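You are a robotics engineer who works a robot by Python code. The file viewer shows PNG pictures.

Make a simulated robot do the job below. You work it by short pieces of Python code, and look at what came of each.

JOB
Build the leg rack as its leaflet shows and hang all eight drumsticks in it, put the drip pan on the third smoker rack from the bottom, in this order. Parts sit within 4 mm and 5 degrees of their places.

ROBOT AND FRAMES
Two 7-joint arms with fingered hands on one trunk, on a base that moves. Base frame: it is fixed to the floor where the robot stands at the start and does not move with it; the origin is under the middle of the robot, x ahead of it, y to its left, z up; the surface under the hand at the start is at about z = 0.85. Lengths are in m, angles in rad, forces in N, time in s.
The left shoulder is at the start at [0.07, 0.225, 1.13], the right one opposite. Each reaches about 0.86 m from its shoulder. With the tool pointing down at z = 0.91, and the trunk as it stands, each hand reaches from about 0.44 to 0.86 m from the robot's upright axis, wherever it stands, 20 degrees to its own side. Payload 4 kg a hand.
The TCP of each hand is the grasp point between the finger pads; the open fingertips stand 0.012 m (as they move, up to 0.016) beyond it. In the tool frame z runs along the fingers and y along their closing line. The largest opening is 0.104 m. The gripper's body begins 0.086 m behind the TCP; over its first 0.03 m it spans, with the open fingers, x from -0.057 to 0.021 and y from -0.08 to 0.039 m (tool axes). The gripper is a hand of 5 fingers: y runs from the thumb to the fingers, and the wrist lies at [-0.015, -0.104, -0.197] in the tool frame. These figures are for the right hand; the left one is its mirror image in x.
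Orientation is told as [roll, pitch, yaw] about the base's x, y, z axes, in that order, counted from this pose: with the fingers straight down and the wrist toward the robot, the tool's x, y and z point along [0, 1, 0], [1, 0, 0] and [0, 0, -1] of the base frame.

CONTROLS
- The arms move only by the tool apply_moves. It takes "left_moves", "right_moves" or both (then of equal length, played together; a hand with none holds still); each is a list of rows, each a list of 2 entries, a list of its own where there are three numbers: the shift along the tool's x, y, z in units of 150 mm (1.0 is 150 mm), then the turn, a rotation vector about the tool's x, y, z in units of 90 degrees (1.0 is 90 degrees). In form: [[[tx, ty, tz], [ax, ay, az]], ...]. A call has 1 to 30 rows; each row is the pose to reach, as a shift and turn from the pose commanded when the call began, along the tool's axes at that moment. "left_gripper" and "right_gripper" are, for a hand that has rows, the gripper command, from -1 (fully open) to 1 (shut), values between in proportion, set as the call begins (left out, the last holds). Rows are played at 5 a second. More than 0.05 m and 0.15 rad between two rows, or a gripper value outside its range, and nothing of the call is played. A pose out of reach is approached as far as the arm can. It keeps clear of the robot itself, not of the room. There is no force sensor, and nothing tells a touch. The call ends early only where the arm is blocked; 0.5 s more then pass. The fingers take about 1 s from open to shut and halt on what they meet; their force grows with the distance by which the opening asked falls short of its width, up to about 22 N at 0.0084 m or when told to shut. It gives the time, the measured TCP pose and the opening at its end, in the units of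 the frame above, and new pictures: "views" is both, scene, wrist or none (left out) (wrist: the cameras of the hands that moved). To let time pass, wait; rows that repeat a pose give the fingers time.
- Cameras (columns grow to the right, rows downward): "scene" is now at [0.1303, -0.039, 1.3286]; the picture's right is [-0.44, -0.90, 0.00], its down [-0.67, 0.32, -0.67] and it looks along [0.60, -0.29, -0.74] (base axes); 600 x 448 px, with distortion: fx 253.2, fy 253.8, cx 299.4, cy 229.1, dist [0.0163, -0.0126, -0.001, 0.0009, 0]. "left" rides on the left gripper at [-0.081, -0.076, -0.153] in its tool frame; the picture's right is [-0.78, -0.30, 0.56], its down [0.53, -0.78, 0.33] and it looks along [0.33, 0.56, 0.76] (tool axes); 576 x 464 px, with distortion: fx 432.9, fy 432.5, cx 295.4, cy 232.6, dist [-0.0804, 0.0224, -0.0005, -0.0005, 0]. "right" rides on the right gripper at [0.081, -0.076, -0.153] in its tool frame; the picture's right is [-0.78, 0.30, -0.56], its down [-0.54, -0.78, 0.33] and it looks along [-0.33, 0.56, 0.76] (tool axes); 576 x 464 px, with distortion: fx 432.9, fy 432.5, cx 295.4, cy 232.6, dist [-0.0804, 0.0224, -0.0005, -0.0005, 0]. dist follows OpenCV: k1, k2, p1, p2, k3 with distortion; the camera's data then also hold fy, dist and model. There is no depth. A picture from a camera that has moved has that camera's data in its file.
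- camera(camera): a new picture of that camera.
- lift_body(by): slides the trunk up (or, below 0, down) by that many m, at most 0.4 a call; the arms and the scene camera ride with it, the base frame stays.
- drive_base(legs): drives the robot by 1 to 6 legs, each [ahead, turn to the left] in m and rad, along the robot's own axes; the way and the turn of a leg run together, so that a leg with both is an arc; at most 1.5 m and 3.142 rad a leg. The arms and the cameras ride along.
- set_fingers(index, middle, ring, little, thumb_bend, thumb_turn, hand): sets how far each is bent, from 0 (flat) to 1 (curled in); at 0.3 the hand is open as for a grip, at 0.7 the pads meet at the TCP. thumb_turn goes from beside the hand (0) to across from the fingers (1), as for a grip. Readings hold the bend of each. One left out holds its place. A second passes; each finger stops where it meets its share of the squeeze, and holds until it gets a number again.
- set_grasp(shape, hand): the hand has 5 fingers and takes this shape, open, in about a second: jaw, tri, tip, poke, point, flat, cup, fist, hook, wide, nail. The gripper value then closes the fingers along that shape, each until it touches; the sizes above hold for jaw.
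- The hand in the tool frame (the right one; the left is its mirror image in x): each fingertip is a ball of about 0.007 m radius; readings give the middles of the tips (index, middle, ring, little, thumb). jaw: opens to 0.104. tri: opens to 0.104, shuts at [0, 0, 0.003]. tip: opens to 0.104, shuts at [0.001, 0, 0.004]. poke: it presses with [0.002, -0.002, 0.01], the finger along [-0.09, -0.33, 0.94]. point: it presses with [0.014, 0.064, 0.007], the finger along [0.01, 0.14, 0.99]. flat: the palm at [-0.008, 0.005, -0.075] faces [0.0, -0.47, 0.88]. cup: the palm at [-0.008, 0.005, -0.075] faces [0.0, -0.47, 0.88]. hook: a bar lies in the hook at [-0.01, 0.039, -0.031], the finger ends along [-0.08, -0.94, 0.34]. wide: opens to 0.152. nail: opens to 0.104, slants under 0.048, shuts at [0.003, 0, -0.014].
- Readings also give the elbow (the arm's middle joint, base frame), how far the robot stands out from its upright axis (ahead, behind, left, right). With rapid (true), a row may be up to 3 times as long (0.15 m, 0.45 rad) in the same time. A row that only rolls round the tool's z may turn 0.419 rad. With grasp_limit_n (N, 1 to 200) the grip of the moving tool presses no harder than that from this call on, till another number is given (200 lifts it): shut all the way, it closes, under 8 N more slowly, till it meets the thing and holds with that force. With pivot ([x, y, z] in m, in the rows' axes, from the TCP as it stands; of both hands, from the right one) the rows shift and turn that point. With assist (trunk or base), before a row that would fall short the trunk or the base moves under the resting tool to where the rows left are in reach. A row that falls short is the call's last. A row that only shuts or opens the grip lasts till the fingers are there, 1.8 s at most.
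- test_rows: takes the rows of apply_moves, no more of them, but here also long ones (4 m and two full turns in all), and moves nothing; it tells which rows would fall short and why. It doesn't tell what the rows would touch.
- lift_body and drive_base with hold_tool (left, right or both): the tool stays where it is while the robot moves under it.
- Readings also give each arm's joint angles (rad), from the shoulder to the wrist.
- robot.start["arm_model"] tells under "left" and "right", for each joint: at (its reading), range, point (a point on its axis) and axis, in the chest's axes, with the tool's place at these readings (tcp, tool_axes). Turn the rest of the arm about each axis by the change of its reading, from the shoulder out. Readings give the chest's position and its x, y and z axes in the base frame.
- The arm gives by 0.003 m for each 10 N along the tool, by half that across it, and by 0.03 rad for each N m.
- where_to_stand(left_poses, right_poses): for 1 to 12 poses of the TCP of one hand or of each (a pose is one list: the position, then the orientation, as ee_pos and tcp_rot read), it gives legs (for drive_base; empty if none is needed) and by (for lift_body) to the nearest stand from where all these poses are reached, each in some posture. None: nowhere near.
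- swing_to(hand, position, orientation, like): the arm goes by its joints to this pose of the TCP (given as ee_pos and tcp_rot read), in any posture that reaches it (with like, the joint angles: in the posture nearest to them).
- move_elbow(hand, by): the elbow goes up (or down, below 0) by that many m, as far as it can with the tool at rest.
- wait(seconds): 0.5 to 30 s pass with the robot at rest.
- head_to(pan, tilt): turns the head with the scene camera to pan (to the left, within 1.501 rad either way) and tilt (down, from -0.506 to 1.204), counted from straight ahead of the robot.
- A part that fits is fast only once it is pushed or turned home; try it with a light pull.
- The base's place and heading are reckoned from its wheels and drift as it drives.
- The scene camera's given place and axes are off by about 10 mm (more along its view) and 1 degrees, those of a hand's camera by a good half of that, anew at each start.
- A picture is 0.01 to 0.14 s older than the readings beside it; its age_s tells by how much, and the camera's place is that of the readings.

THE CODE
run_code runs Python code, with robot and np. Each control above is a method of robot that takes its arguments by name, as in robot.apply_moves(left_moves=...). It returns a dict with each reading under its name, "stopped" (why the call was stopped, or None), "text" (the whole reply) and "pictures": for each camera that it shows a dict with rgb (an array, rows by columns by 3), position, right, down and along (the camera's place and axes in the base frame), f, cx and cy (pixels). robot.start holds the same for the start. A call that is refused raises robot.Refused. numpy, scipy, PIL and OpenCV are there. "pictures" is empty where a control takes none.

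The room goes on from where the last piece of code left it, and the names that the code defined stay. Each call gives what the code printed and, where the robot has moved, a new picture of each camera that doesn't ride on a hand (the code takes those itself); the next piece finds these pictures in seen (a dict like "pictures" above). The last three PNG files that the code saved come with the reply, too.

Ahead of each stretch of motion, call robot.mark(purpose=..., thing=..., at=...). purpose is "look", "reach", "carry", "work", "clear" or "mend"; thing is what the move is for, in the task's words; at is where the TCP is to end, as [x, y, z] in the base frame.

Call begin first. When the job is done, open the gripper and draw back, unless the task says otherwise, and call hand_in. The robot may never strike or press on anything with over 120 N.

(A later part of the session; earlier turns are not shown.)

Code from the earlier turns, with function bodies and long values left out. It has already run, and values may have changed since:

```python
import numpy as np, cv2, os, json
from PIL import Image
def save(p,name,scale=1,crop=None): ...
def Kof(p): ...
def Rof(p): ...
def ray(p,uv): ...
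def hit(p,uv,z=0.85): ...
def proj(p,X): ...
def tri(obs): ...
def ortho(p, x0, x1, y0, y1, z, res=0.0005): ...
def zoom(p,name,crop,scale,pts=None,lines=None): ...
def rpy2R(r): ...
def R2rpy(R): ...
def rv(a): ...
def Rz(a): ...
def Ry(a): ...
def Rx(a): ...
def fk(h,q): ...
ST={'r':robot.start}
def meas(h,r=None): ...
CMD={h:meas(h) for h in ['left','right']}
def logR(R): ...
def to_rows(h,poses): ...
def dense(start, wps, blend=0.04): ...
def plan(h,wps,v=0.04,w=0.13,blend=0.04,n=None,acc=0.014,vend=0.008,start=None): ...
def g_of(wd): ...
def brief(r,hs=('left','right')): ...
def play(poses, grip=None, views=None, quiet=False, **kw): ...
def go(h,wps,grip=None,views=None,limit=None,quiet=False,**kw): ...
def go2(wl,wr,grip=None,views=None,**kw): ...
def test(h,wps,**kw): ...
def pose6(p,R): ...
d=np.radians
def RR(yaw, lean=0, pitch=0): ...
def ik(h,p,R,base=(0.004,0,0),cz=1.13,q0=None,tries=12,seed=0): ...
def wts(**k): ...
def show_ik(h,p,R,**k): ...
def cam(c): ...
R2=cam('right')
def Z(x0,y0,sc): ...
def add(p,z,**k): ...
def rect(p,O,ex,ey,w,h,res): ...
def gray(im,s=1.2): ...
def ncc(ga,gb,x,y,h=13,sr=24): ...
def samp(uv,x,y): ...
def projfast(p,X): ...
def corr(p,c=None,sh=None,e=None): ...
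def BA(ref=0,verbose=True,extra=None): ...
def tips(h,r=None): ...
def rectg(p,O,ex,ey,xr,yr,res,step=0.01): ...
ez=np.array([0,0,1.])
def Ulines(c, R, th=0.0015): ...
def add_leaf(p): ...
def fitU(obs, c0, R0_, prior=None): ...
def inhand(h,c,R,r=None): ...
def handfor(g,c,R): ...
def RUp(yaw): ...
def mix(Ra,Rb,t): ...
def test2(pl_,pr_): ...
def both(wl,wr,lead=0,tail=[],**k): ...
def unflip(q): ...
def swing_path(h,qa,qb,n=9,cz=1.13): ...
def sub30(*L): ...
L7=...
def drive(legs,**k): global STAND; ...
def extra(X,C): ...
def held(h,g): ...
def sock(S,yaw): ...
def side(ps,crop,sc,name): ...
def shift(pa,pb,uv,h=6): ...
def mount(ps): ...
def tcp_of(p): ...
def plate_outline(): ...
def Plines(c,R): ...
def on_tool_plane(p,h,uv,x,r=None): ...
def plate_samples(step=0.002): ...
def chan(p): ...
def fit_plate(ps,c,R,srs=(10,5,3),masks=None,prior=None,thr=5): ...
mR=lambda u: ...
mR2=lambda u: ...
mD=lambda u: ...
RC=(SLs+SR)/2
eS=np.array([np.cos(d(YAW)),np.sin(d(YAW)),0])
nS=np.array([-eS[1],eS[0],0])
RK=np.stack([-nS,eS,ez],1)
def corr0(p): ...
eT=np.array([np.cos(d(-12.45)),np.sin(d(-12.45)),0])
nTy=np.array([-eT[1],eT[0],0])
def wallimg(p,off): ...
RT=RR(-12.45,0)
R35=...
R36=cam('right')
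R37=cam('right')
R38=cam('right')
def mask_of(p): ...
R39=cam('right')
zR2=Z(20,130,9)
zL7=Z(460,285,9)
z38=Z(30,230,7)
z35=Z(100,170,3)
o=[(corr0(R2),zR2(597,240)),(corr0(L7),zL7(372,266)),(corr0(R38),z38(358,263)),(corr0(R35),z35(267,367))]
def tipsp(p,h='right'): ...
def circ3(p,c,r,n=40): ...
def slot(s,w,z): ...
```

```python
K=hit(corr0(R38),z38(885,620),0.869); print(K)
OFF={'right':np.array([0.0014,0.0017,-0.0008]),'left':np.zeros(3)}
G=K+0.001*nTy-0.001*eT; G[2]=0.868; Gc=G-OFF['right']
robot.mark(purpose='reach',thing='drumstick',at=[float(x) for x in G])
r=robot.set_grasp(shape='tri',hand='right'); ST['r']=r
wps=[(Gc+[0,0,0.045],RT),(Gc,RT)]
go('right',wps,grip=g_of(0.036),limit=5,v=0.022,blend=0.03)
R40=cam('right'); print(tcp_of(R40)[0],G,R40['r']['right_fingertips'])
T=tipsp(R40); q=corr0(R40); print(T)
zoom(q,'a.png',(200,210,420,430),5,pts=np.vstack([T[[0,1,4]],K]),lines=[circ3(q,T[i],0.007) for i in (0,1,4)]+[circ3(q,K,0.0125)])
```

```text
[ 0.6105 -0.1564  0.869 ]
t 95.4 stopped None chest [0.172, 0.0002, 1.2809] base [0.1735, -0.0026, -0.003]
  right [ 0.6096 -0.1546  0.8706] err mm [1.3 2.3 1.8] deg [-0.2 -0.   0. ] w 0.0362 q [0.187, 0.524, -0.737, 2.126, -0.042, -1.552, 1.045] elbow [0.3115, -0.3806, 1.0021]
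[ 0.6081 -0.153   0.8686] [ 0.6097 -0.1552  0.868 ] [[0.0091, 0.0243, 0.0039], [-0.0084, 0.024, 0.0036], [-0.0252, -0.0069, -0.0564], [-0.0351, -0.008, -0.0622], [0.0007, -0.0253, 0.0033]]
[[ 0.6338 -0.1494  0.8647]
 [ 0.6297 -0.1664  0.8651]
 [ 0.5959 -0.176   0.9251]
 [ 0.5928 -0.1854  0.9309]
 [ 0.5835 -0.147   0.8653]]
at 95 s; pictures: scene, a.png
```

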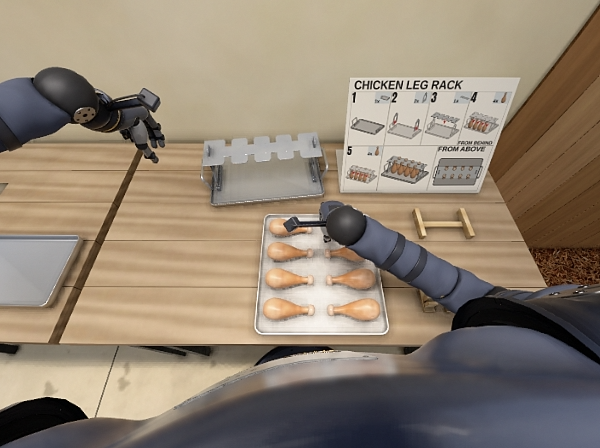

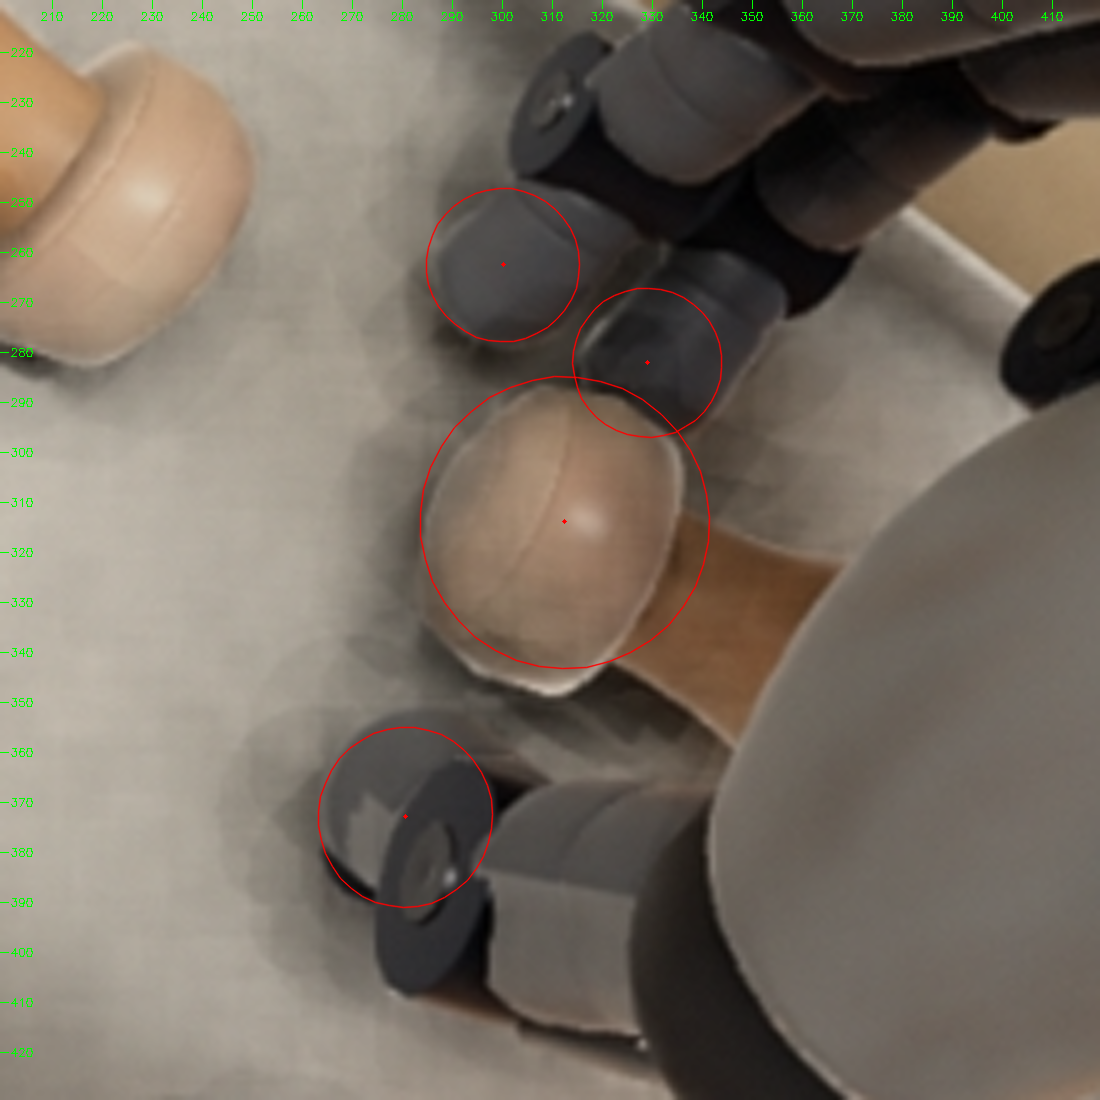

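```python
def toolpt(p,X):
    t,R=tcp_of(p); return R.T@(X-t)
X,e=tri([(corr0(R40),(309.3,317.3)),(corr0(R38),z38(885,620))]); print(X,e,toolpt(R40,X))
for z in (0.865,0.867,0.869,0.871): X=hit(corr0(R40),(309.3,317.3),z); print(z,X,toolpt(R40,X),np.linalg.norm(X-corr0(R40)['position']))
side([R40,R36,R35],(160,190,280,310),5,'a.png')
save(R40,'b.png',2)
```

```text
[ 0.6107 -0.1576  0.865 ] [array([-0. , -1.7]), array([-0.1,  1.3])] [-0.0039  0.0036  0.0036]
0.865 [ 0.61   -0.1577  0.865 ] [-0.0042  0.0029  0.0036] 0.19368135516539742
0.867 [ 0.6092 -0.1564  0.867 ] [-0.003   0.0018  0.0016] 0.19115246122533328
0.869 [ 0.6085 -0.155   0.869 ] [-0.0019  0.0008 -0.0004] 0.1886235672852691
0.871 [ 0.6077 -0.1537  0.871 ] [-0.0007 -0.0002 -0.0024] 0.1860946733452049
at 95 s; pictures: a.png, b.png
```

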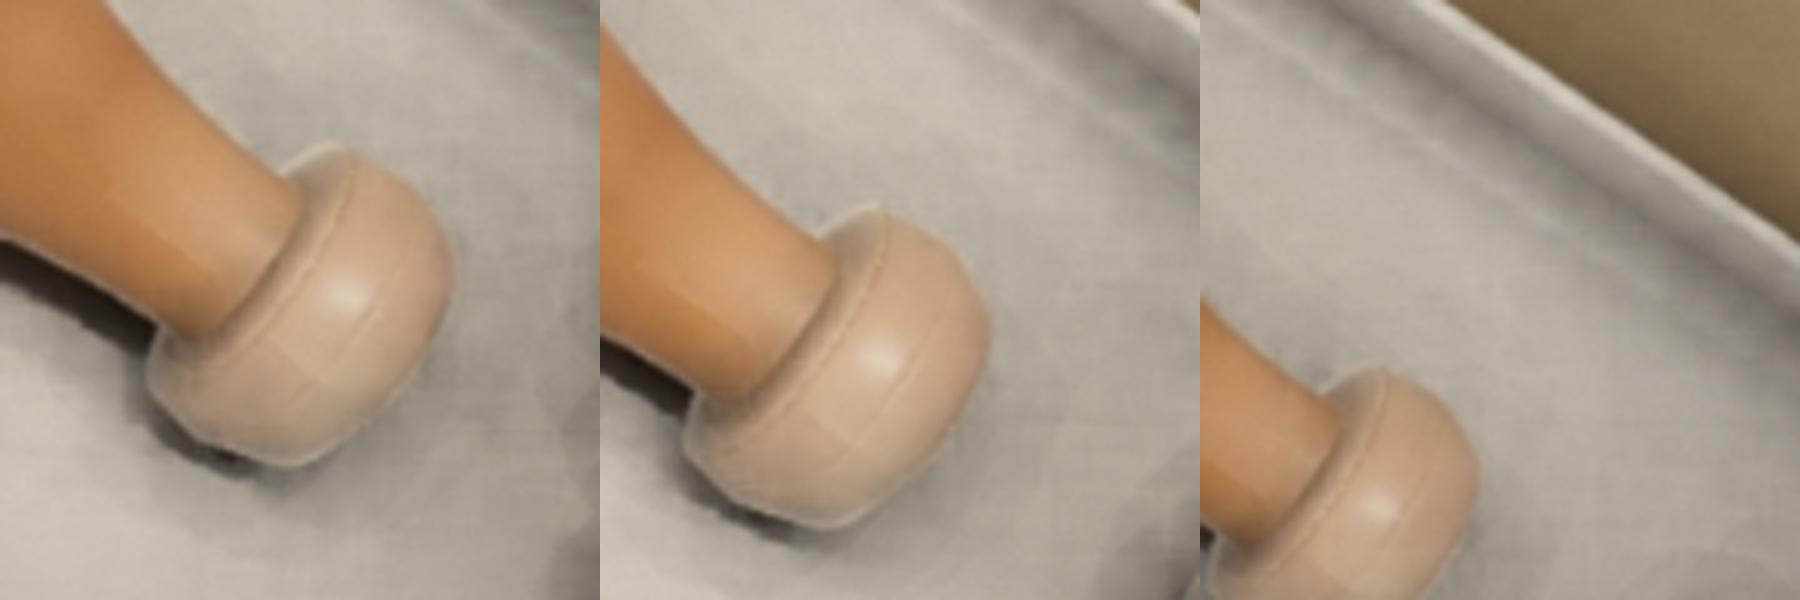

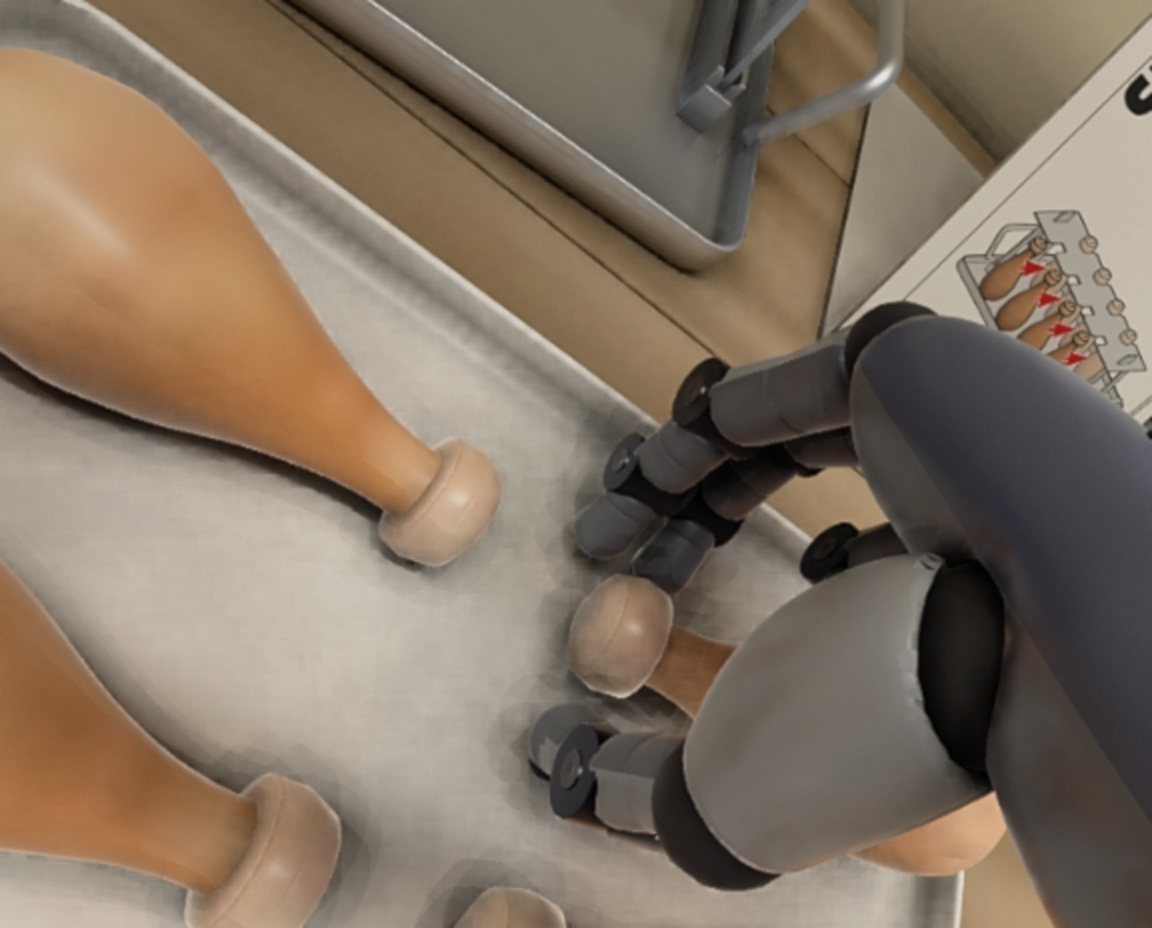

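```python
def enh(p,crop,sc,name):
    x0,y0,x1,y1=crop
    im=cv2.resize(p['rgb'][y0:y1,x0:x1],None,fx=sc,fy=sc,interpolation=cv2.INTER_CUBIC).astype(float)
    lo,hi=np.percentile(im,2),np.percentile(im,99.7); im=np.clip((im-lo)/(hi-lo),0,1)**1.5*255
    Image.fromarray(im.astype(np.uint8)).save(name)
enh(R40,(150,180,270,300),9,'a.png'); enh(R40,(270,270,380,370),10,'b.png'); enh(R40,(60,364,190,464),9,'c.png')
```

```text
at 95 s; pictures: a.png, b.png, c.png
```

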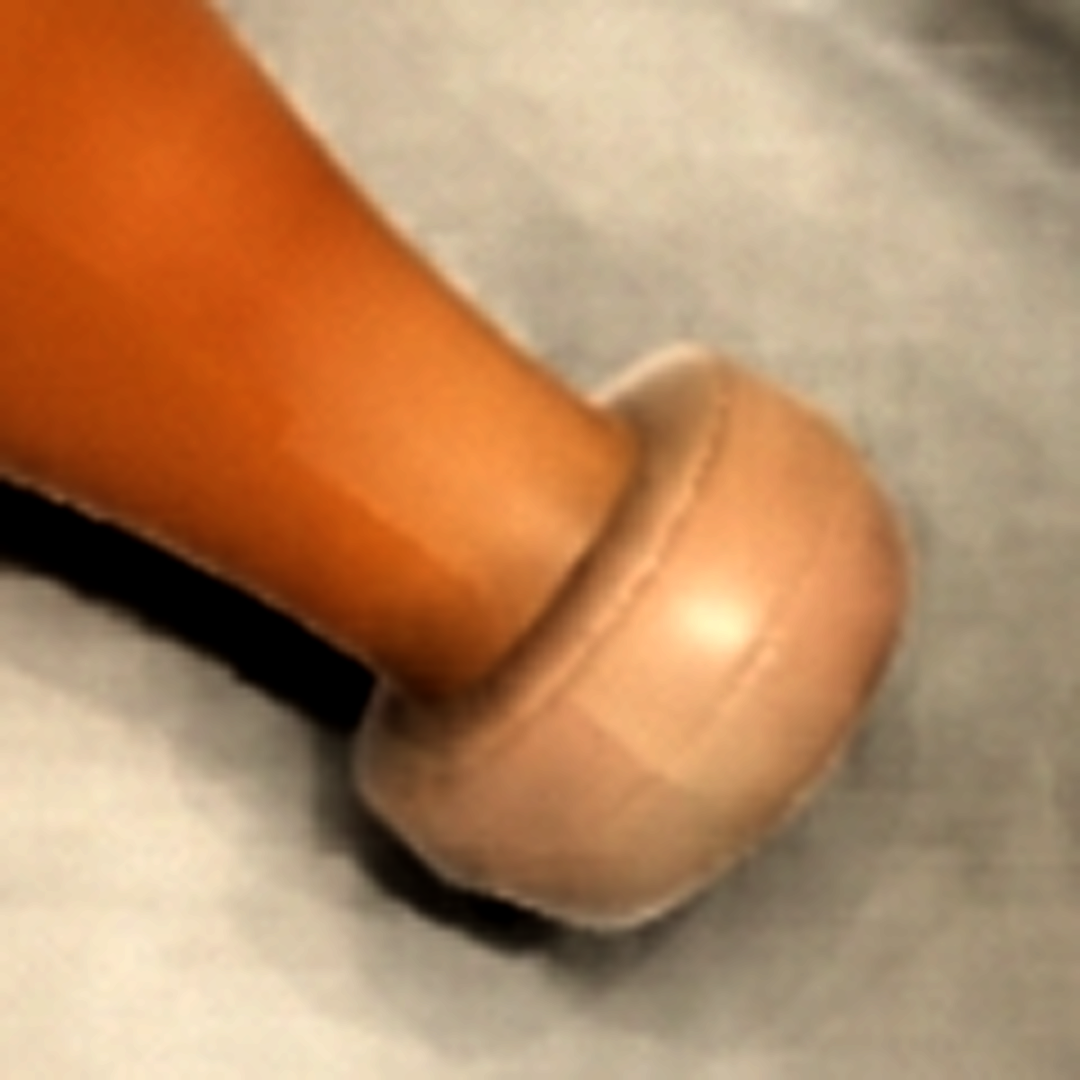

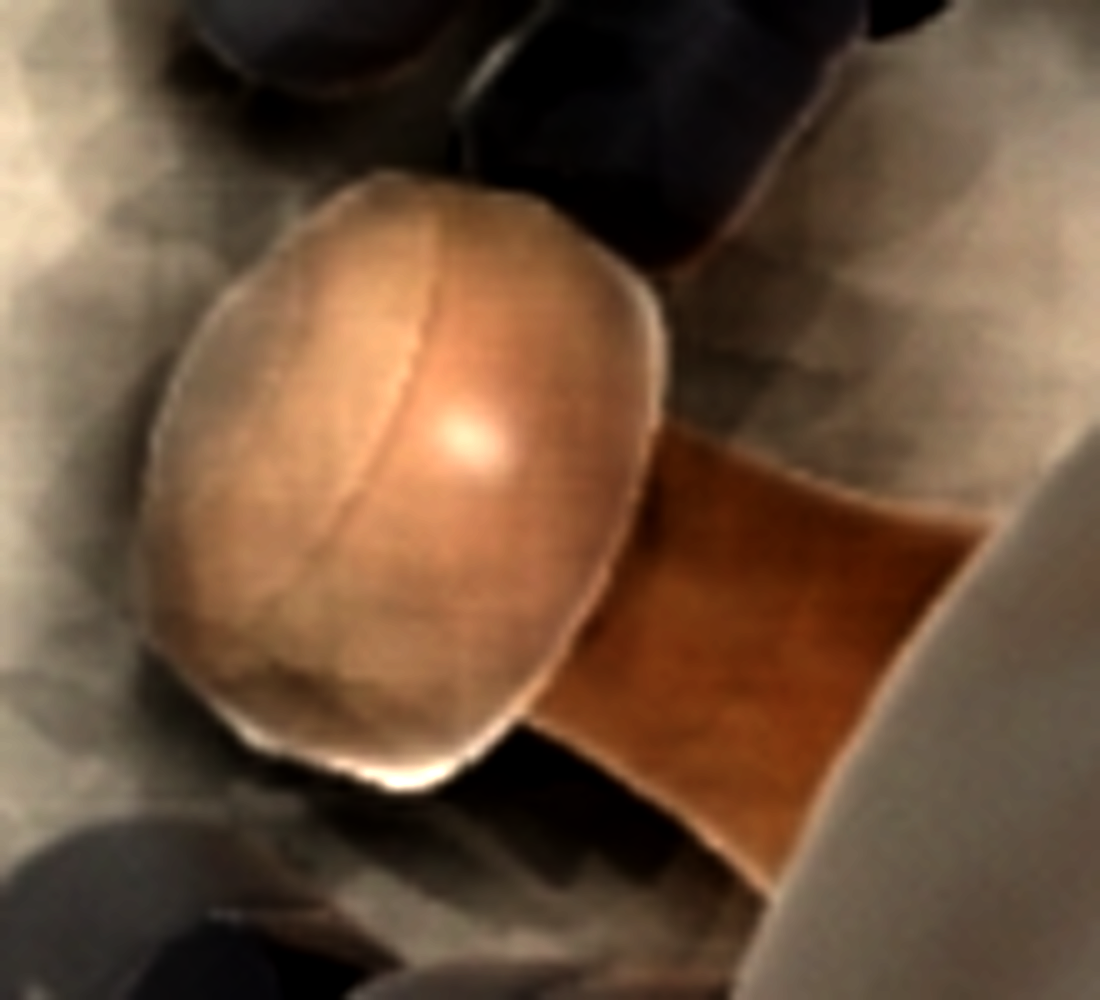

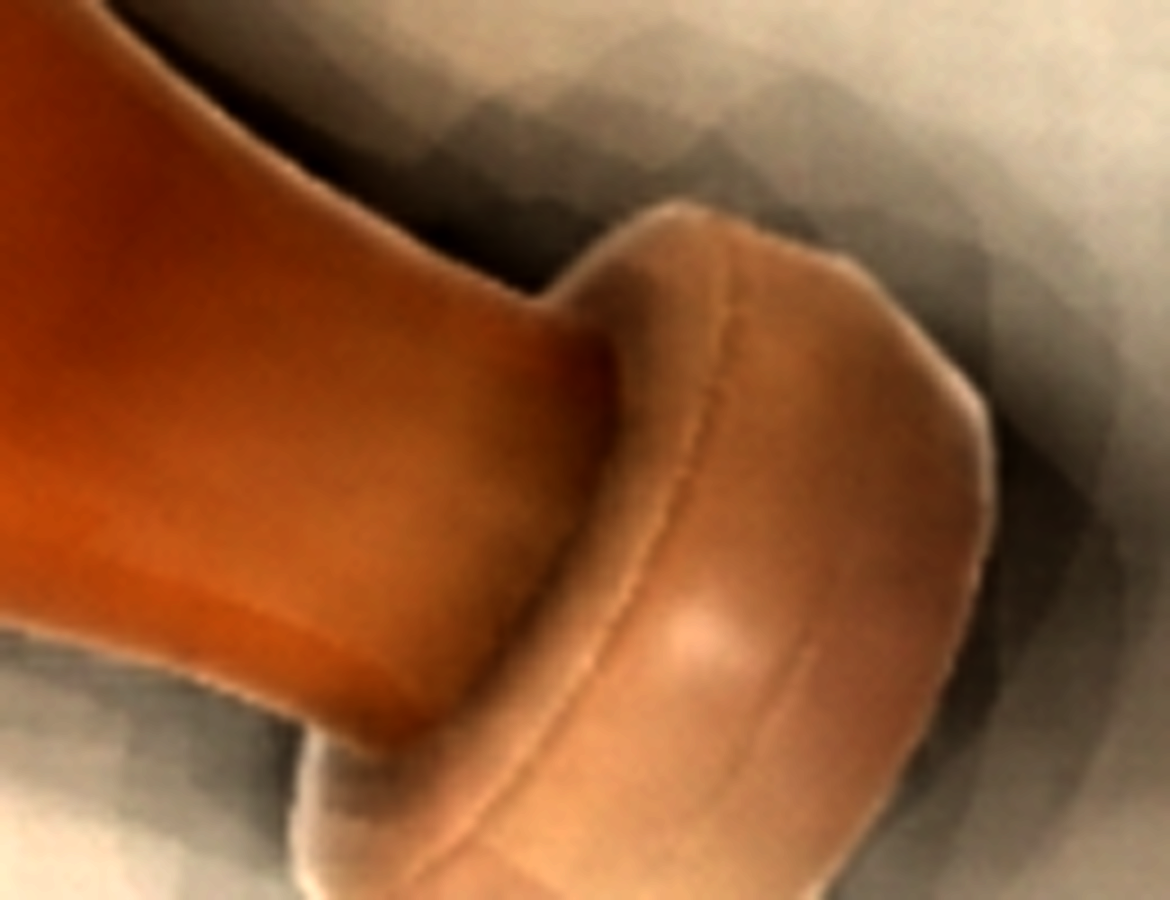

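```python
from scipy.optimize import least_squares
za=Z(150,180,9); zb=Z(270,270,10); zc=Z(60,364,9)
OB={'L1':[[za(*p) for p in r] for r in ([(700,349),(725,400),(700,480),(650,580),(570,685),(490,750),(362,770),(380,690),(640,375)],[(830,412),(445,876),(770,650),(700,735),(830,545)],[(903,550),(898,640),(830,768),(700,888),(610,926)])],
 'R1':[[zb(*p) for p in r] for r in ([(650,292),(663,380),(620,550),(530,705),(410,788)],[(540,202),(250,741)],[(390,177),(438,240),(425,320),(380,440),(310,550),(145,630),(150,470),(220,300),(300,215)])],
 'L2':[[zc(*p) for p in r] for r in ([(685,205),(735,280),(700,440),(610,640),(480,820),(297,830),(600,250)],[(845,262),(805,650),(740,765)],[(983,410),(988,520),(920,740),(830,880)])]}
def ring(c,ax,r,n=120):
    u=np.cross(ax,ez+[0.3,0,0]); u/=np.linalg.norm(u); v=np.cross(ax,u); t=np.linspace(0,2*np.pi,n)
    return c+r*(np.outer(np.cos(t),u)+np.outer(np.sin(t),v))
def dpoly(P,pts):
    A=P[:-1];B=P[1:];out=[]
    for x in pts:
        t=np.clip(((x-A)*(B-A)).sum(1)/((B-A)**2).sum(1),0,1); out.append(np.linalg.norm(A+t[:,None]*(B-A)-x,axis=1).min())
    return np.array(out)
q40=corr0(R40)
def axof(yaw,tilt,sg): return sg*np.cos(tilt)*(Rz(yaw)@nTy)-np.sin(tilt)*ez   # toward the knob's top
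def res(x,z):
    rs=x[:3]; aa=[-x[3],0,x[4]]; out=[]
    for i,(k,sg) in enumerate((('L1',-1),('R1',1),('L2',-1))):
        c=np.array([x[6+3*i],x[7+3*i],z]); ax=axof(x[8+3*i],x[5],sg)
        for j in range(3): out+=list(dpoly(proj(q40,ring(c+aa[j]*ax,ax,rs[j])),np.array(OB[k][j])))
    return np.array(out)
for z in (0.869,0.866):
    x0=np.array([0.0125,0.013,0.011,0.0065,0.0065,0.1, 0.6235,-0.109,0, 0.6085,-0.155,0, 0.553,-0.093,0])
    s=least_squares(res,x0,args=(z,),x_scale=np.r_[[1e-3]*5,0.05,[1e-3,1e-3,0.05]*3]); x=s.x
    print(z,np.round(x[:5]*1000,1),np.degrees(x[5]),np.round(x[6:].reshape(3,3),4),np.sqrt(np.mean(s.fun**2)))
    print(toolpt(R40,np.array([x[9],x[10],z])))
```

```text
0.869 [12.3 13.2 11.3  5.8  5.7] 6.398144310860842 [[ 0.6225 -0.1096 -0.0168]
 [ 0.6089 -0.1545  0.0574]
 [ 0.5532 -0.0943 -0.006 ]] 0.550705108633298
[-0.0012  0.0011 -0.0004]
0.866 [12.6 13.5 11.5  5.9  5.8] 6.398146979749227 [[ 0.6239 -0.1107 -0.0168]
 [ 0.61   -0.1565  0.0574]
 [ 0.5532 -0.0951 -0.006 ]] 0.5507051086310013
[-0.0029  0.0027  0.0026]
at 95 s; pictures: none, as the robot has not moved
```

```python
p0=CMD['right'][0]; p1=p0+RT@np.array([-0.002,0.001,0.0015])
r=play({'right':[(p1,RT)]*2},{'right':1.0},grasp_limit_n=5)
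R41=cam('right'); print(r['right_fingertips'],r['right_bend'])
T=tipsp(R41); q=corr0(R41); print(T[[0,1,4]])
zoom(q,'a.png',(200,210,420,430),5,pts=T[[0,1,4]],lines=[circ3(q,T[i],0.007) for i in (0,1,4)])
```

```text
t 96.3 stopped None chest [0.172, 0.0002, 1.2809] base [0.1735, -0.0026, -0.003]
  right [ 0.6114 -0.1572  0.8691] err mm [2.6 1.9 1.8] deg [-0.2 -0.  -0.1] w 0.0211 q [0.185, 0.531, -0.731, 2.121, -0.037, -1.539, 1.044] elbow [0.3119, -0.3827, 0.993]
[[0.0093, 0.0168, 0.0033], [-0.0091, 0.017, 0.0038], [-0.0249, -0.007, -0.0553], [-0.0351, -0.008, -0.0622], [-0.0005, -0.0196, 0.0033]] [0.63, 0.62, 0.95, 0.96, 0.61, 1.0]
[[ 0.6288 -0.1522  0.8645]
 [ 0.6251 -0.1702  0.864 ]
 [ 0.5912 -0.1539  0.8644]]
at 96 s; pictures: scene, a.png
```

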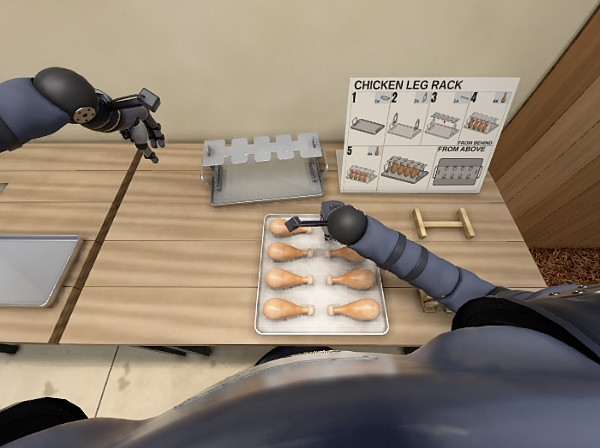

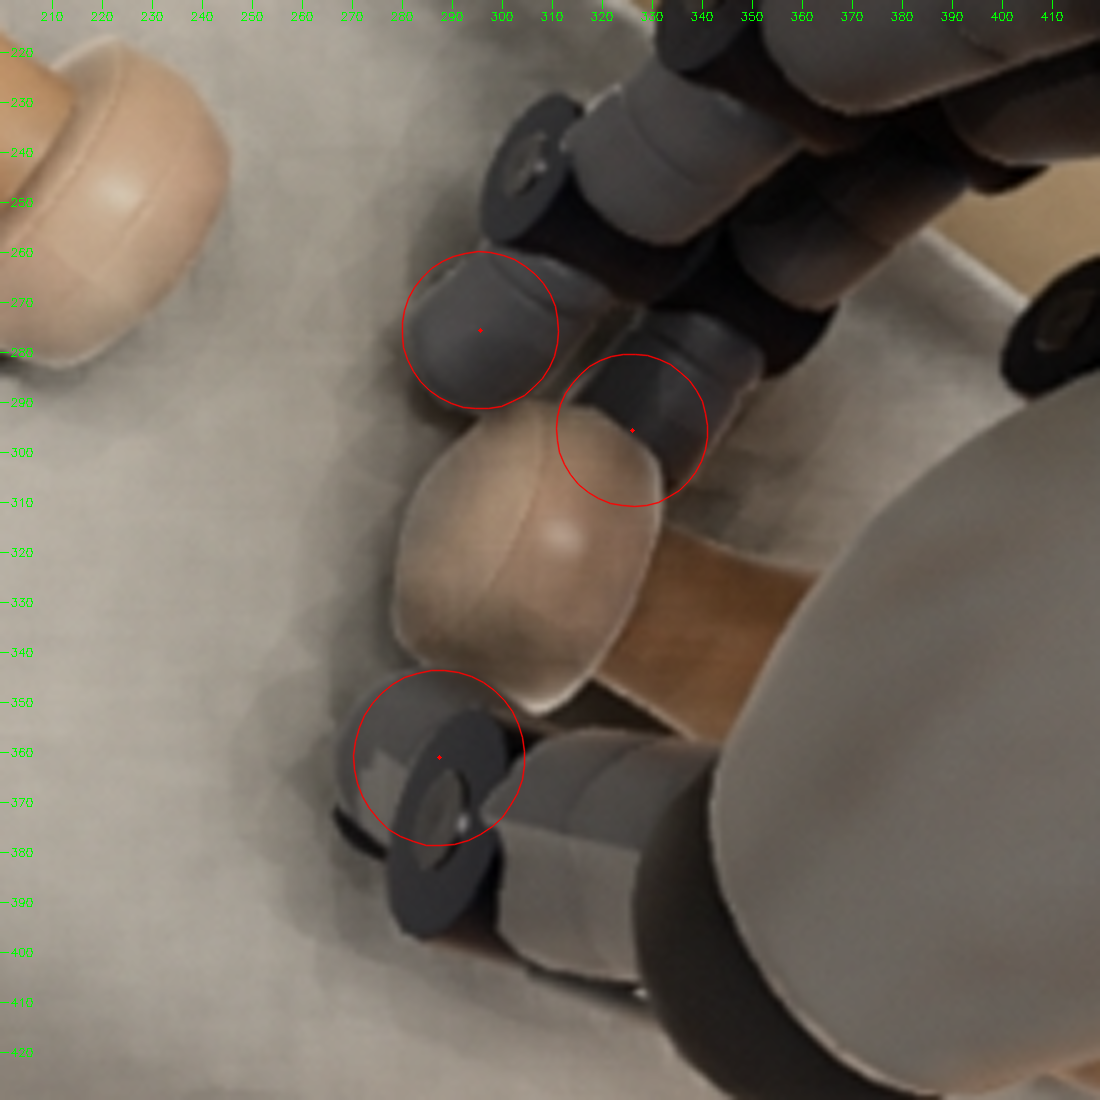

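```python
p1=CMD['right'][0].copy()
def arc(p,sg,f): return p+ez*0.105*f+sg*nTy*0.02*f*f
robot.mark(purpose='carry',thing='drumstick',at=[float(x) for x in slot(0.096,0.0277,0.974)])
r=go('right',[(arc(p1,-1,f),RT) for f in (0.25,0.5)],v=0.014,vend=0.012)
R42=cam('right'); print(r['right_fingertips'],r['right_bend'])
T=tipsp(R42); q=corr0(R42)
zoom(q,'a.png',(200,210,420,464),4,pts=T[[0,1,4]],lines=[circ3(q,T[i],0.007) for i in (0,1,4)])
```

```text
t 97.6 stopped None chest [0.172, 0.0001, 1.2809] base [0.1735, -0.0026, -0.003]
  right [ 0.6102 -0.1617  0.92  ] err mm [2.4 2.3 0.2] deg [-0.1 -0.   0. ] w 0.0203 q [0.244, 0.527, -0.677, 2.232, 0.035, -1.693, 0.993] elbow [0.3262, -0.3822, 1.0018]
[[0.0092, 0.0159, 0.0043], [-0.0092, 0.0159, 0.0042], [-0.0241, -0.0056, -0.0614], [-0.0371, -0.0062, -0.0662], [0.0005, -0.0177, 0.0037]] [0.64, 0.63, 0.99, 1.0, 0.62, 1.0]
at 98 s; pictures: scene, a.png
```

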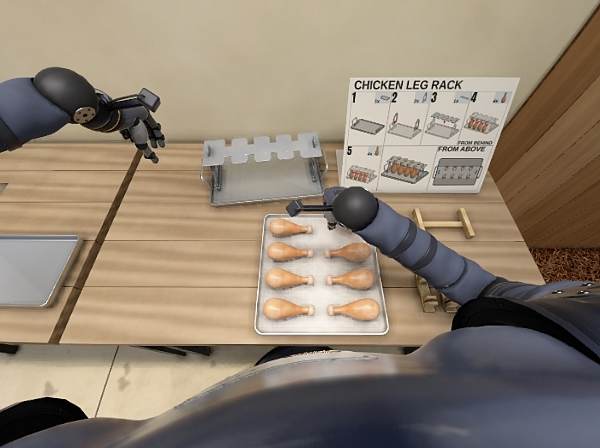

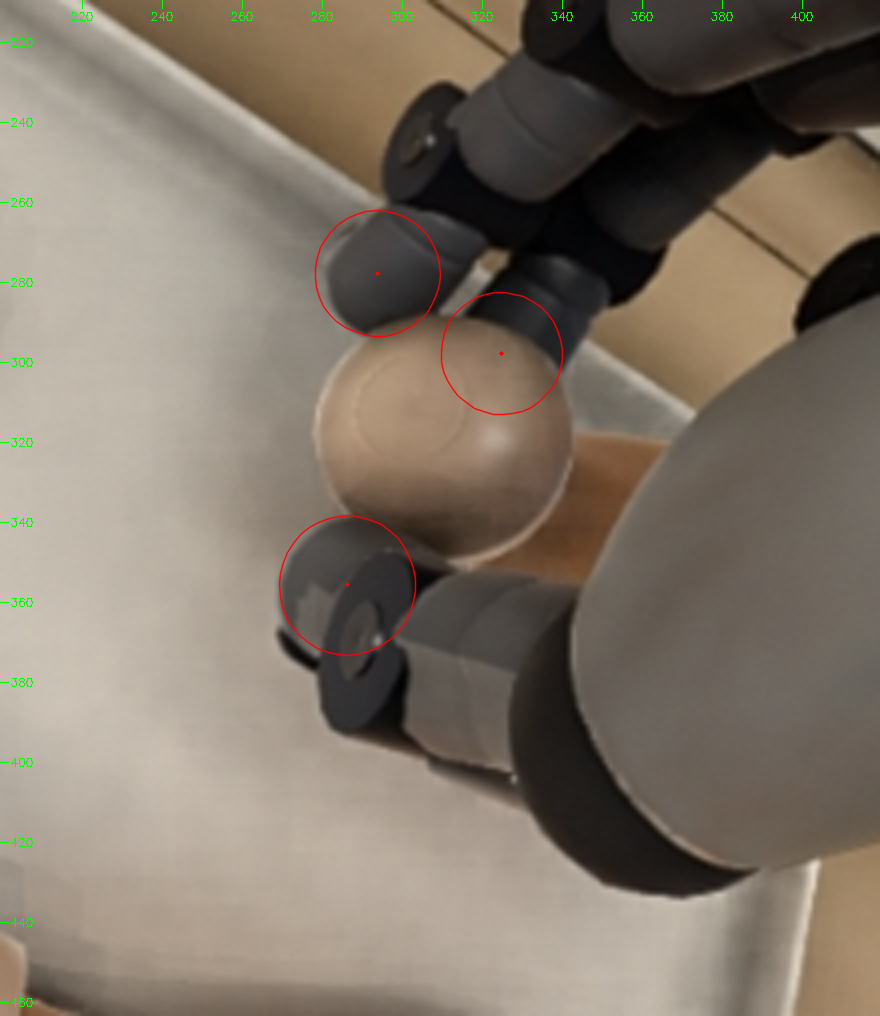

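```python
r=go('right',[(arc(p1,-1,f),RT) for f in (0.75,1.0)]+[(arc(p1,-1,1)+[0,0,0.03],RT)],v=0.014,vend=0.012)
R43=cam('right'); P22=cam('scene'); L15=cam('left'); print(r['right_fingertips'],r['right_bend'])
T=tipsp(R43); q=corr0(R43)
zoom(q,'a.png',(160,210,420,464),4,pts=T[[0,1,4]],lines=[circ3(q,T[i],0.007) for i in (0,1,4)])
zoom(corr0(P22),'b.png',(270,150,400,280),7)
```

```text
t 99.6 stopped None chest [0.1733, -0.0005, 1.282] base [0.1735, -0.0026, -0.003]
  right [ 0.6068 -0.1792  1.0045] err mm [ 2.3 -0.6  2.2] deg [-0.1 -0.   0. ] w 0.0176 q [0.386, 0.525, -0.569, 2.375, 0.194, -1.943, 0.932] elbow [0.3654, -0.3833, 1.0159]
[[0.0077, 0.0138, 0.0037], [-0.0092, 0.0159, 0.0042], [-0.0255, -0.0051, -0.0643], [-0.0369, -0.0062, -0.0702], [0.0006, -0.0166, 0.0024]] [0.65, 0.63, 1.0, 1.0, 0.62, 1.0]
at 100 s; pictures: scene, a.png, b.png
```

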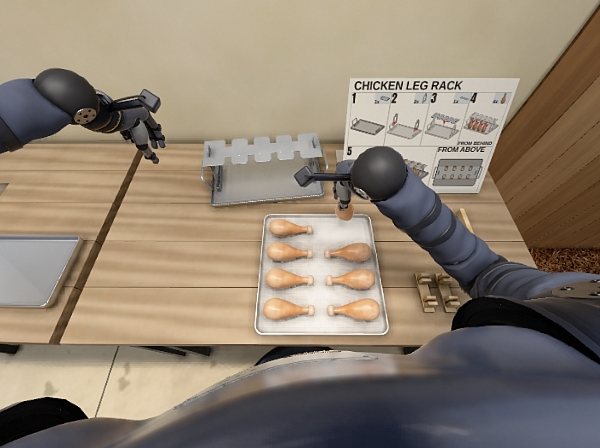

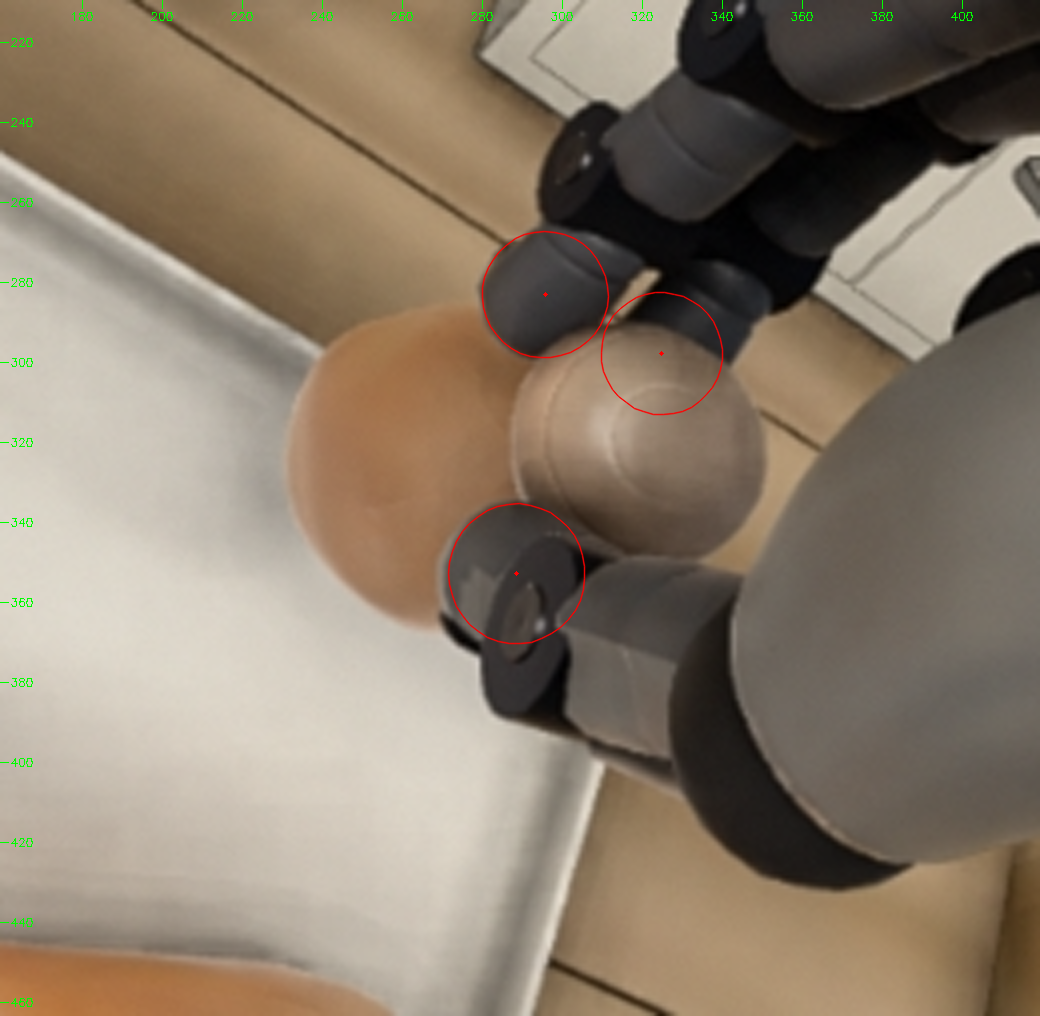

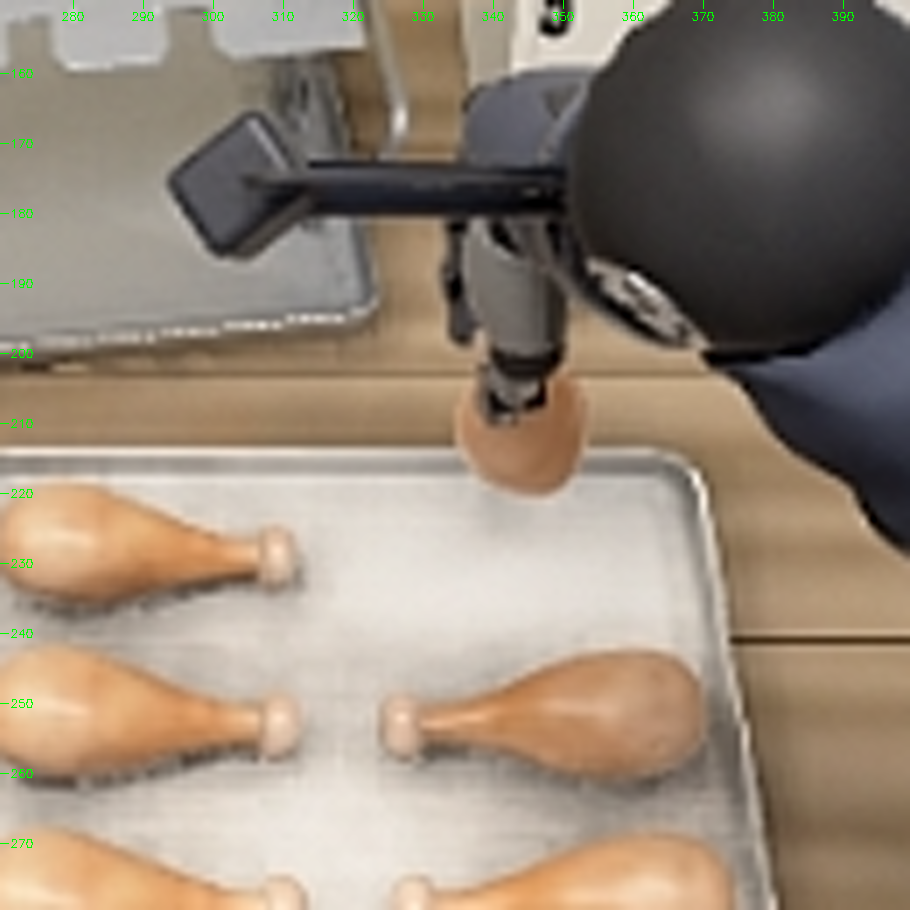

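```python
# profile from lying L1 in R40
zz=Z(0,0,2); c=np.array([0.6225,-0.1096,0.869]); ax=axof(-0.0168,d(6.4),-1)
def prof_pt(q,uv,c,ax):
    o=np.array(q['position']); dr=ray(q,uv); n=np.cross(dr,ax); n/=np.linalg.norm(n)
    A=np.array([dr,-ax,n]).T; s=np.linalg.solve(A,c-o); return -s[1],abs(s[2])
for p in [(440,453),(400,420),(360,378),(320,325),(280,260),(240,195),(200,148),(150,100),(100,70),(50,52),(385,510),(340,485),(280,458),(200,437),(120,415),(60,390),(5,357)]:
    print(np.round(np.array(prof_pt(q40,zz(*p),c,ax))*1000,1),end=' ')
print()
z43=Z(160,210,4); q=corr0(R43); t,R=tcp_of(R43); o=R.T@(np.array(q['position'])-t)
for nm,uv in (('knob',z43(637,437)),('body',z43(445,465))):
    dr=R.T@ray(q,uv); print(nm,[np.round((o+dr*L)*1000,1) for L in ((0.18,0.185,0.19) if nm=='knob' else (0.25,0.26,0.27))])
X,e=tri([(q,z43(445,465)),(corr0(P22),Z(270,150,7)(522,425))]); print(toolpt(R43,X),e)
```

```text
[7.  7.6] [17.2  7.9] [28.1  9.5] [39.7 12.6] [52.1 17.2] [63.9 21.5] [73.3 23.3] [83.6 24.1] [91.9 22.6] [98.9 19.7] [8.7 7.6] [18.6  8.7] [30.5 11.1] [43.7 16.2] [56.1 20.9] [65.7 23.1] [75.1 23.7] 
knob [array([-1.2, -2.2, -9.4]), array([-3.6, -0.1, -5.5]), array([-5.9,  1.9, -1.6])]
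body [array([-14.9,  15. ,  61. ]), array([-18.9,  18.6,  69.5]), array([-22.8,  22.2,  77.9])]
[-0.0166  0.0166  0.0626] [array([ 1.8, -0.6]), array([-0.3,  0.3])]
at 100 s; pictures: none, as the robot has not moved
```

```python
enh(R43,(220,265,370,385),8,'a.png')
```

```text
at 100 s; pictures: a.png
```

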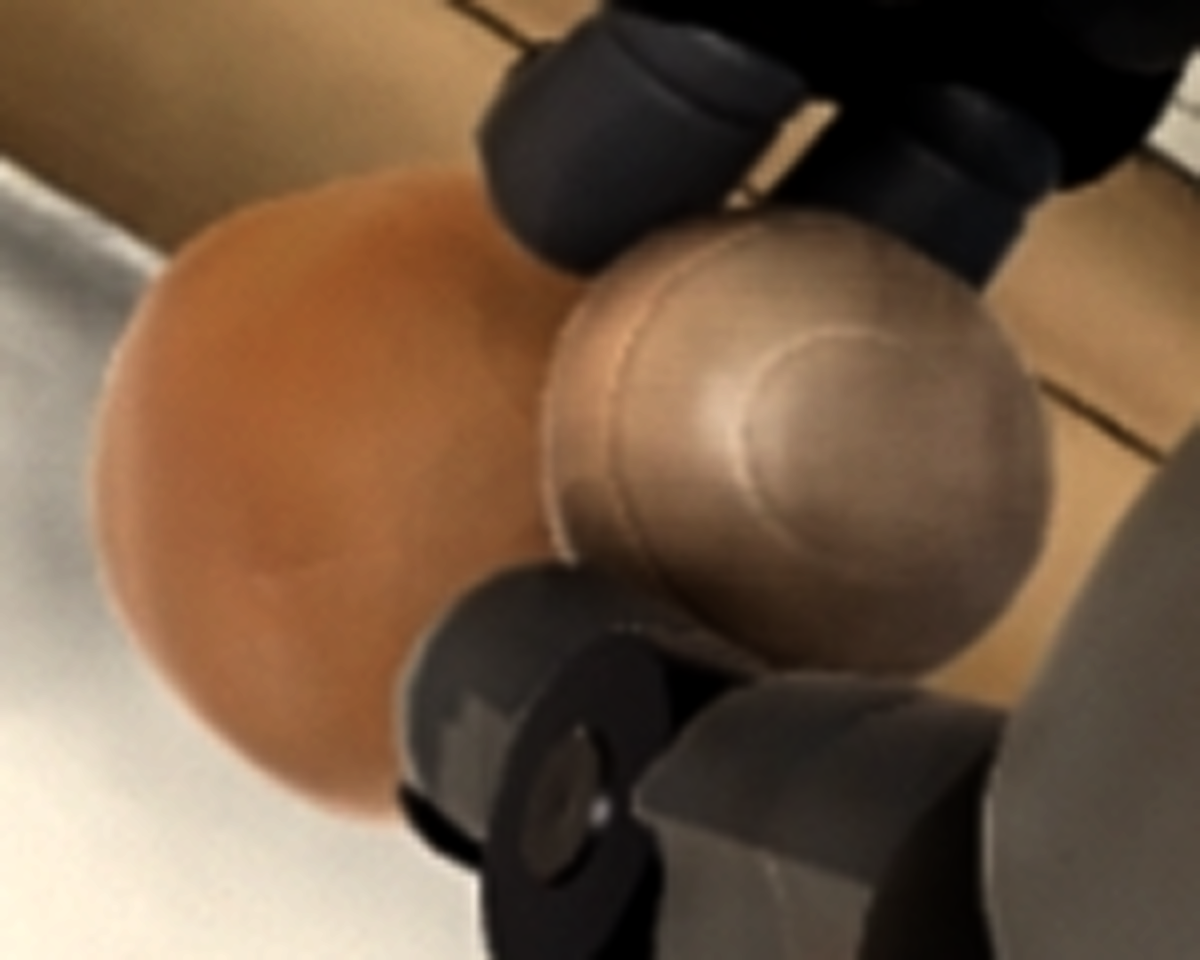

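```python
RA=RR(25,0); Nt=np.array([-0.0078,0.005,0.0])
def tcp_for(h,s,w,z,R,N): return slot(s,w,z)-R@N-OFF[h]
OFF['right']=np.array([0.0014,0.0012,0.0])
s0=0.032
wps=[(np.array([0.70,-0.14,1.10]),mix(RT,RA,0.4)),(tcp_for('right',s0,0.078,1.112,RA,Nt),RA),(tcp_for('right',s0,0.078,1.005,RA,Nt),RA)]
test('right',wps,v=0.035,blend=0.03)
test('right',wps+[(tcp_for('right',s0,0.06,0.977,RA,Nt),RA),(tcp_for('right',s0,0.028,0.977,RA,Nt),RA)],v=0.035,blend=0.03)
ps=plan('right',wps,v=0.035,blend=0.03)
for p,R in ps: print(np.round(p,3),np.round((p-RC)@eS,3))
```

```text
right 16 rows: every row is in reach
right fingertips at the last pose, as now bent (base frame): [[0.935, -0.049, 1.002], [0.945, -0.063, 1.002], [0.932, -0.086, 1.07], [0.936, -0.098, 1.075], [0.911, -0.068, 1.002]]
right 18 rows: every row is in reach
right fingertips at the last pose, as now bent (base frame): [[0.885, -0.044, 0.973], [0.895, -0.058, 0.973], [0.883, -0.082, 1.041], [0.887, -0.093, 1.046], [0.861, -0.063, 0.974]]
[ 0.617 -0.174  1.015] -0.227
[ 0.638 -0.165  1.037] -0.207
[ 0.661 -0.156  1.06 ] -0.185
[ 0.684 -0.146  1.084] -0.163
[ 0.712 -0.136  1.101] -0.137
[ 0.744 -0.125  1.102] -0.105
[ 0.777 -0.113  1.104] -0.074
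[ 0.809 -0.102  1.106] -0.043
[ 0.842 -0.091  1.108] -0.011
[ 0.874 -0.08   1.109] 0.02
[ 0.907 -0.069  1.111] 0.051
[ 0.925 -0.062  1.091] 0.068
[ 0.925 -0.062  1.059] 0.068
[ 0.925 -0.062  1.034] 0.068
[ 0.925 -0.062  1.016] 0.068
[ 0.925 -0.062  1.005] 0.068
at 100 s; pictures: scene
```

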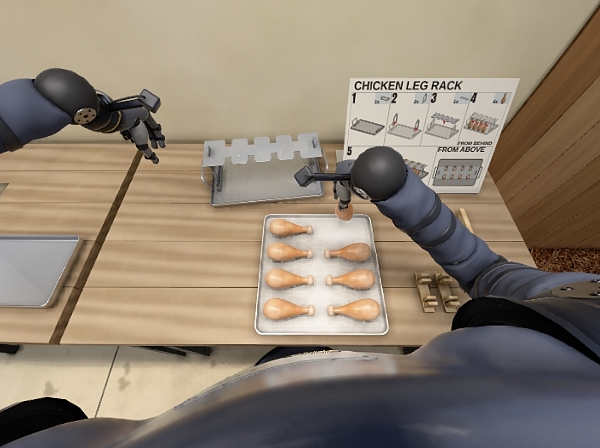

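```python
robot.mark(purpose='carry',thing='drumstick',at=[float(x) for x in tcp_for('right',s0,0.0277,0.975,RA,Nt)])
r=go('right',wps,v=0.03,blend=0.04)
R44=cam('right'); P23=cam('scene'); print(r['right_fingertips'],r['right_bend'])
q=corr0(R44); PC=np.array([RC[0],RC[1],0.9645])
zoom(q,'a.png',(0,0,576,464),2,lines=Plines(PC,RK))
zoom(corr0(P23),'b.png',(190,90,340,220),6)
```

```text
t 103.7 stopped None chest [0.1733, -0.0006, 1.282] base [0.1735, -0.0026, -0.003]
  right [ 0.9269 -0.0613  1.0055] err mm [2.3 1.  0.5] deg [ 0.1 -0.   0. ] w 0.0171 q [1.14, 0.019, -0.59, 0.74, 0.59, -1.122, -0.065] elbow [0.549, -0.2178, 1.1592]
[[0.0077, 0.0138, 0.0037], [-0.0092, 0.0145, 0.0047], [-0.0255, -0.0051, -0.0643], [-0.0369, -0.0062, -0.0702], [-0.0001, -0.017, 0.0031]] [0.66, 0.64, 1.0, 1.0, 0.63, 1.0]
at 104 s; pictures: scene, a.png, b.png
```

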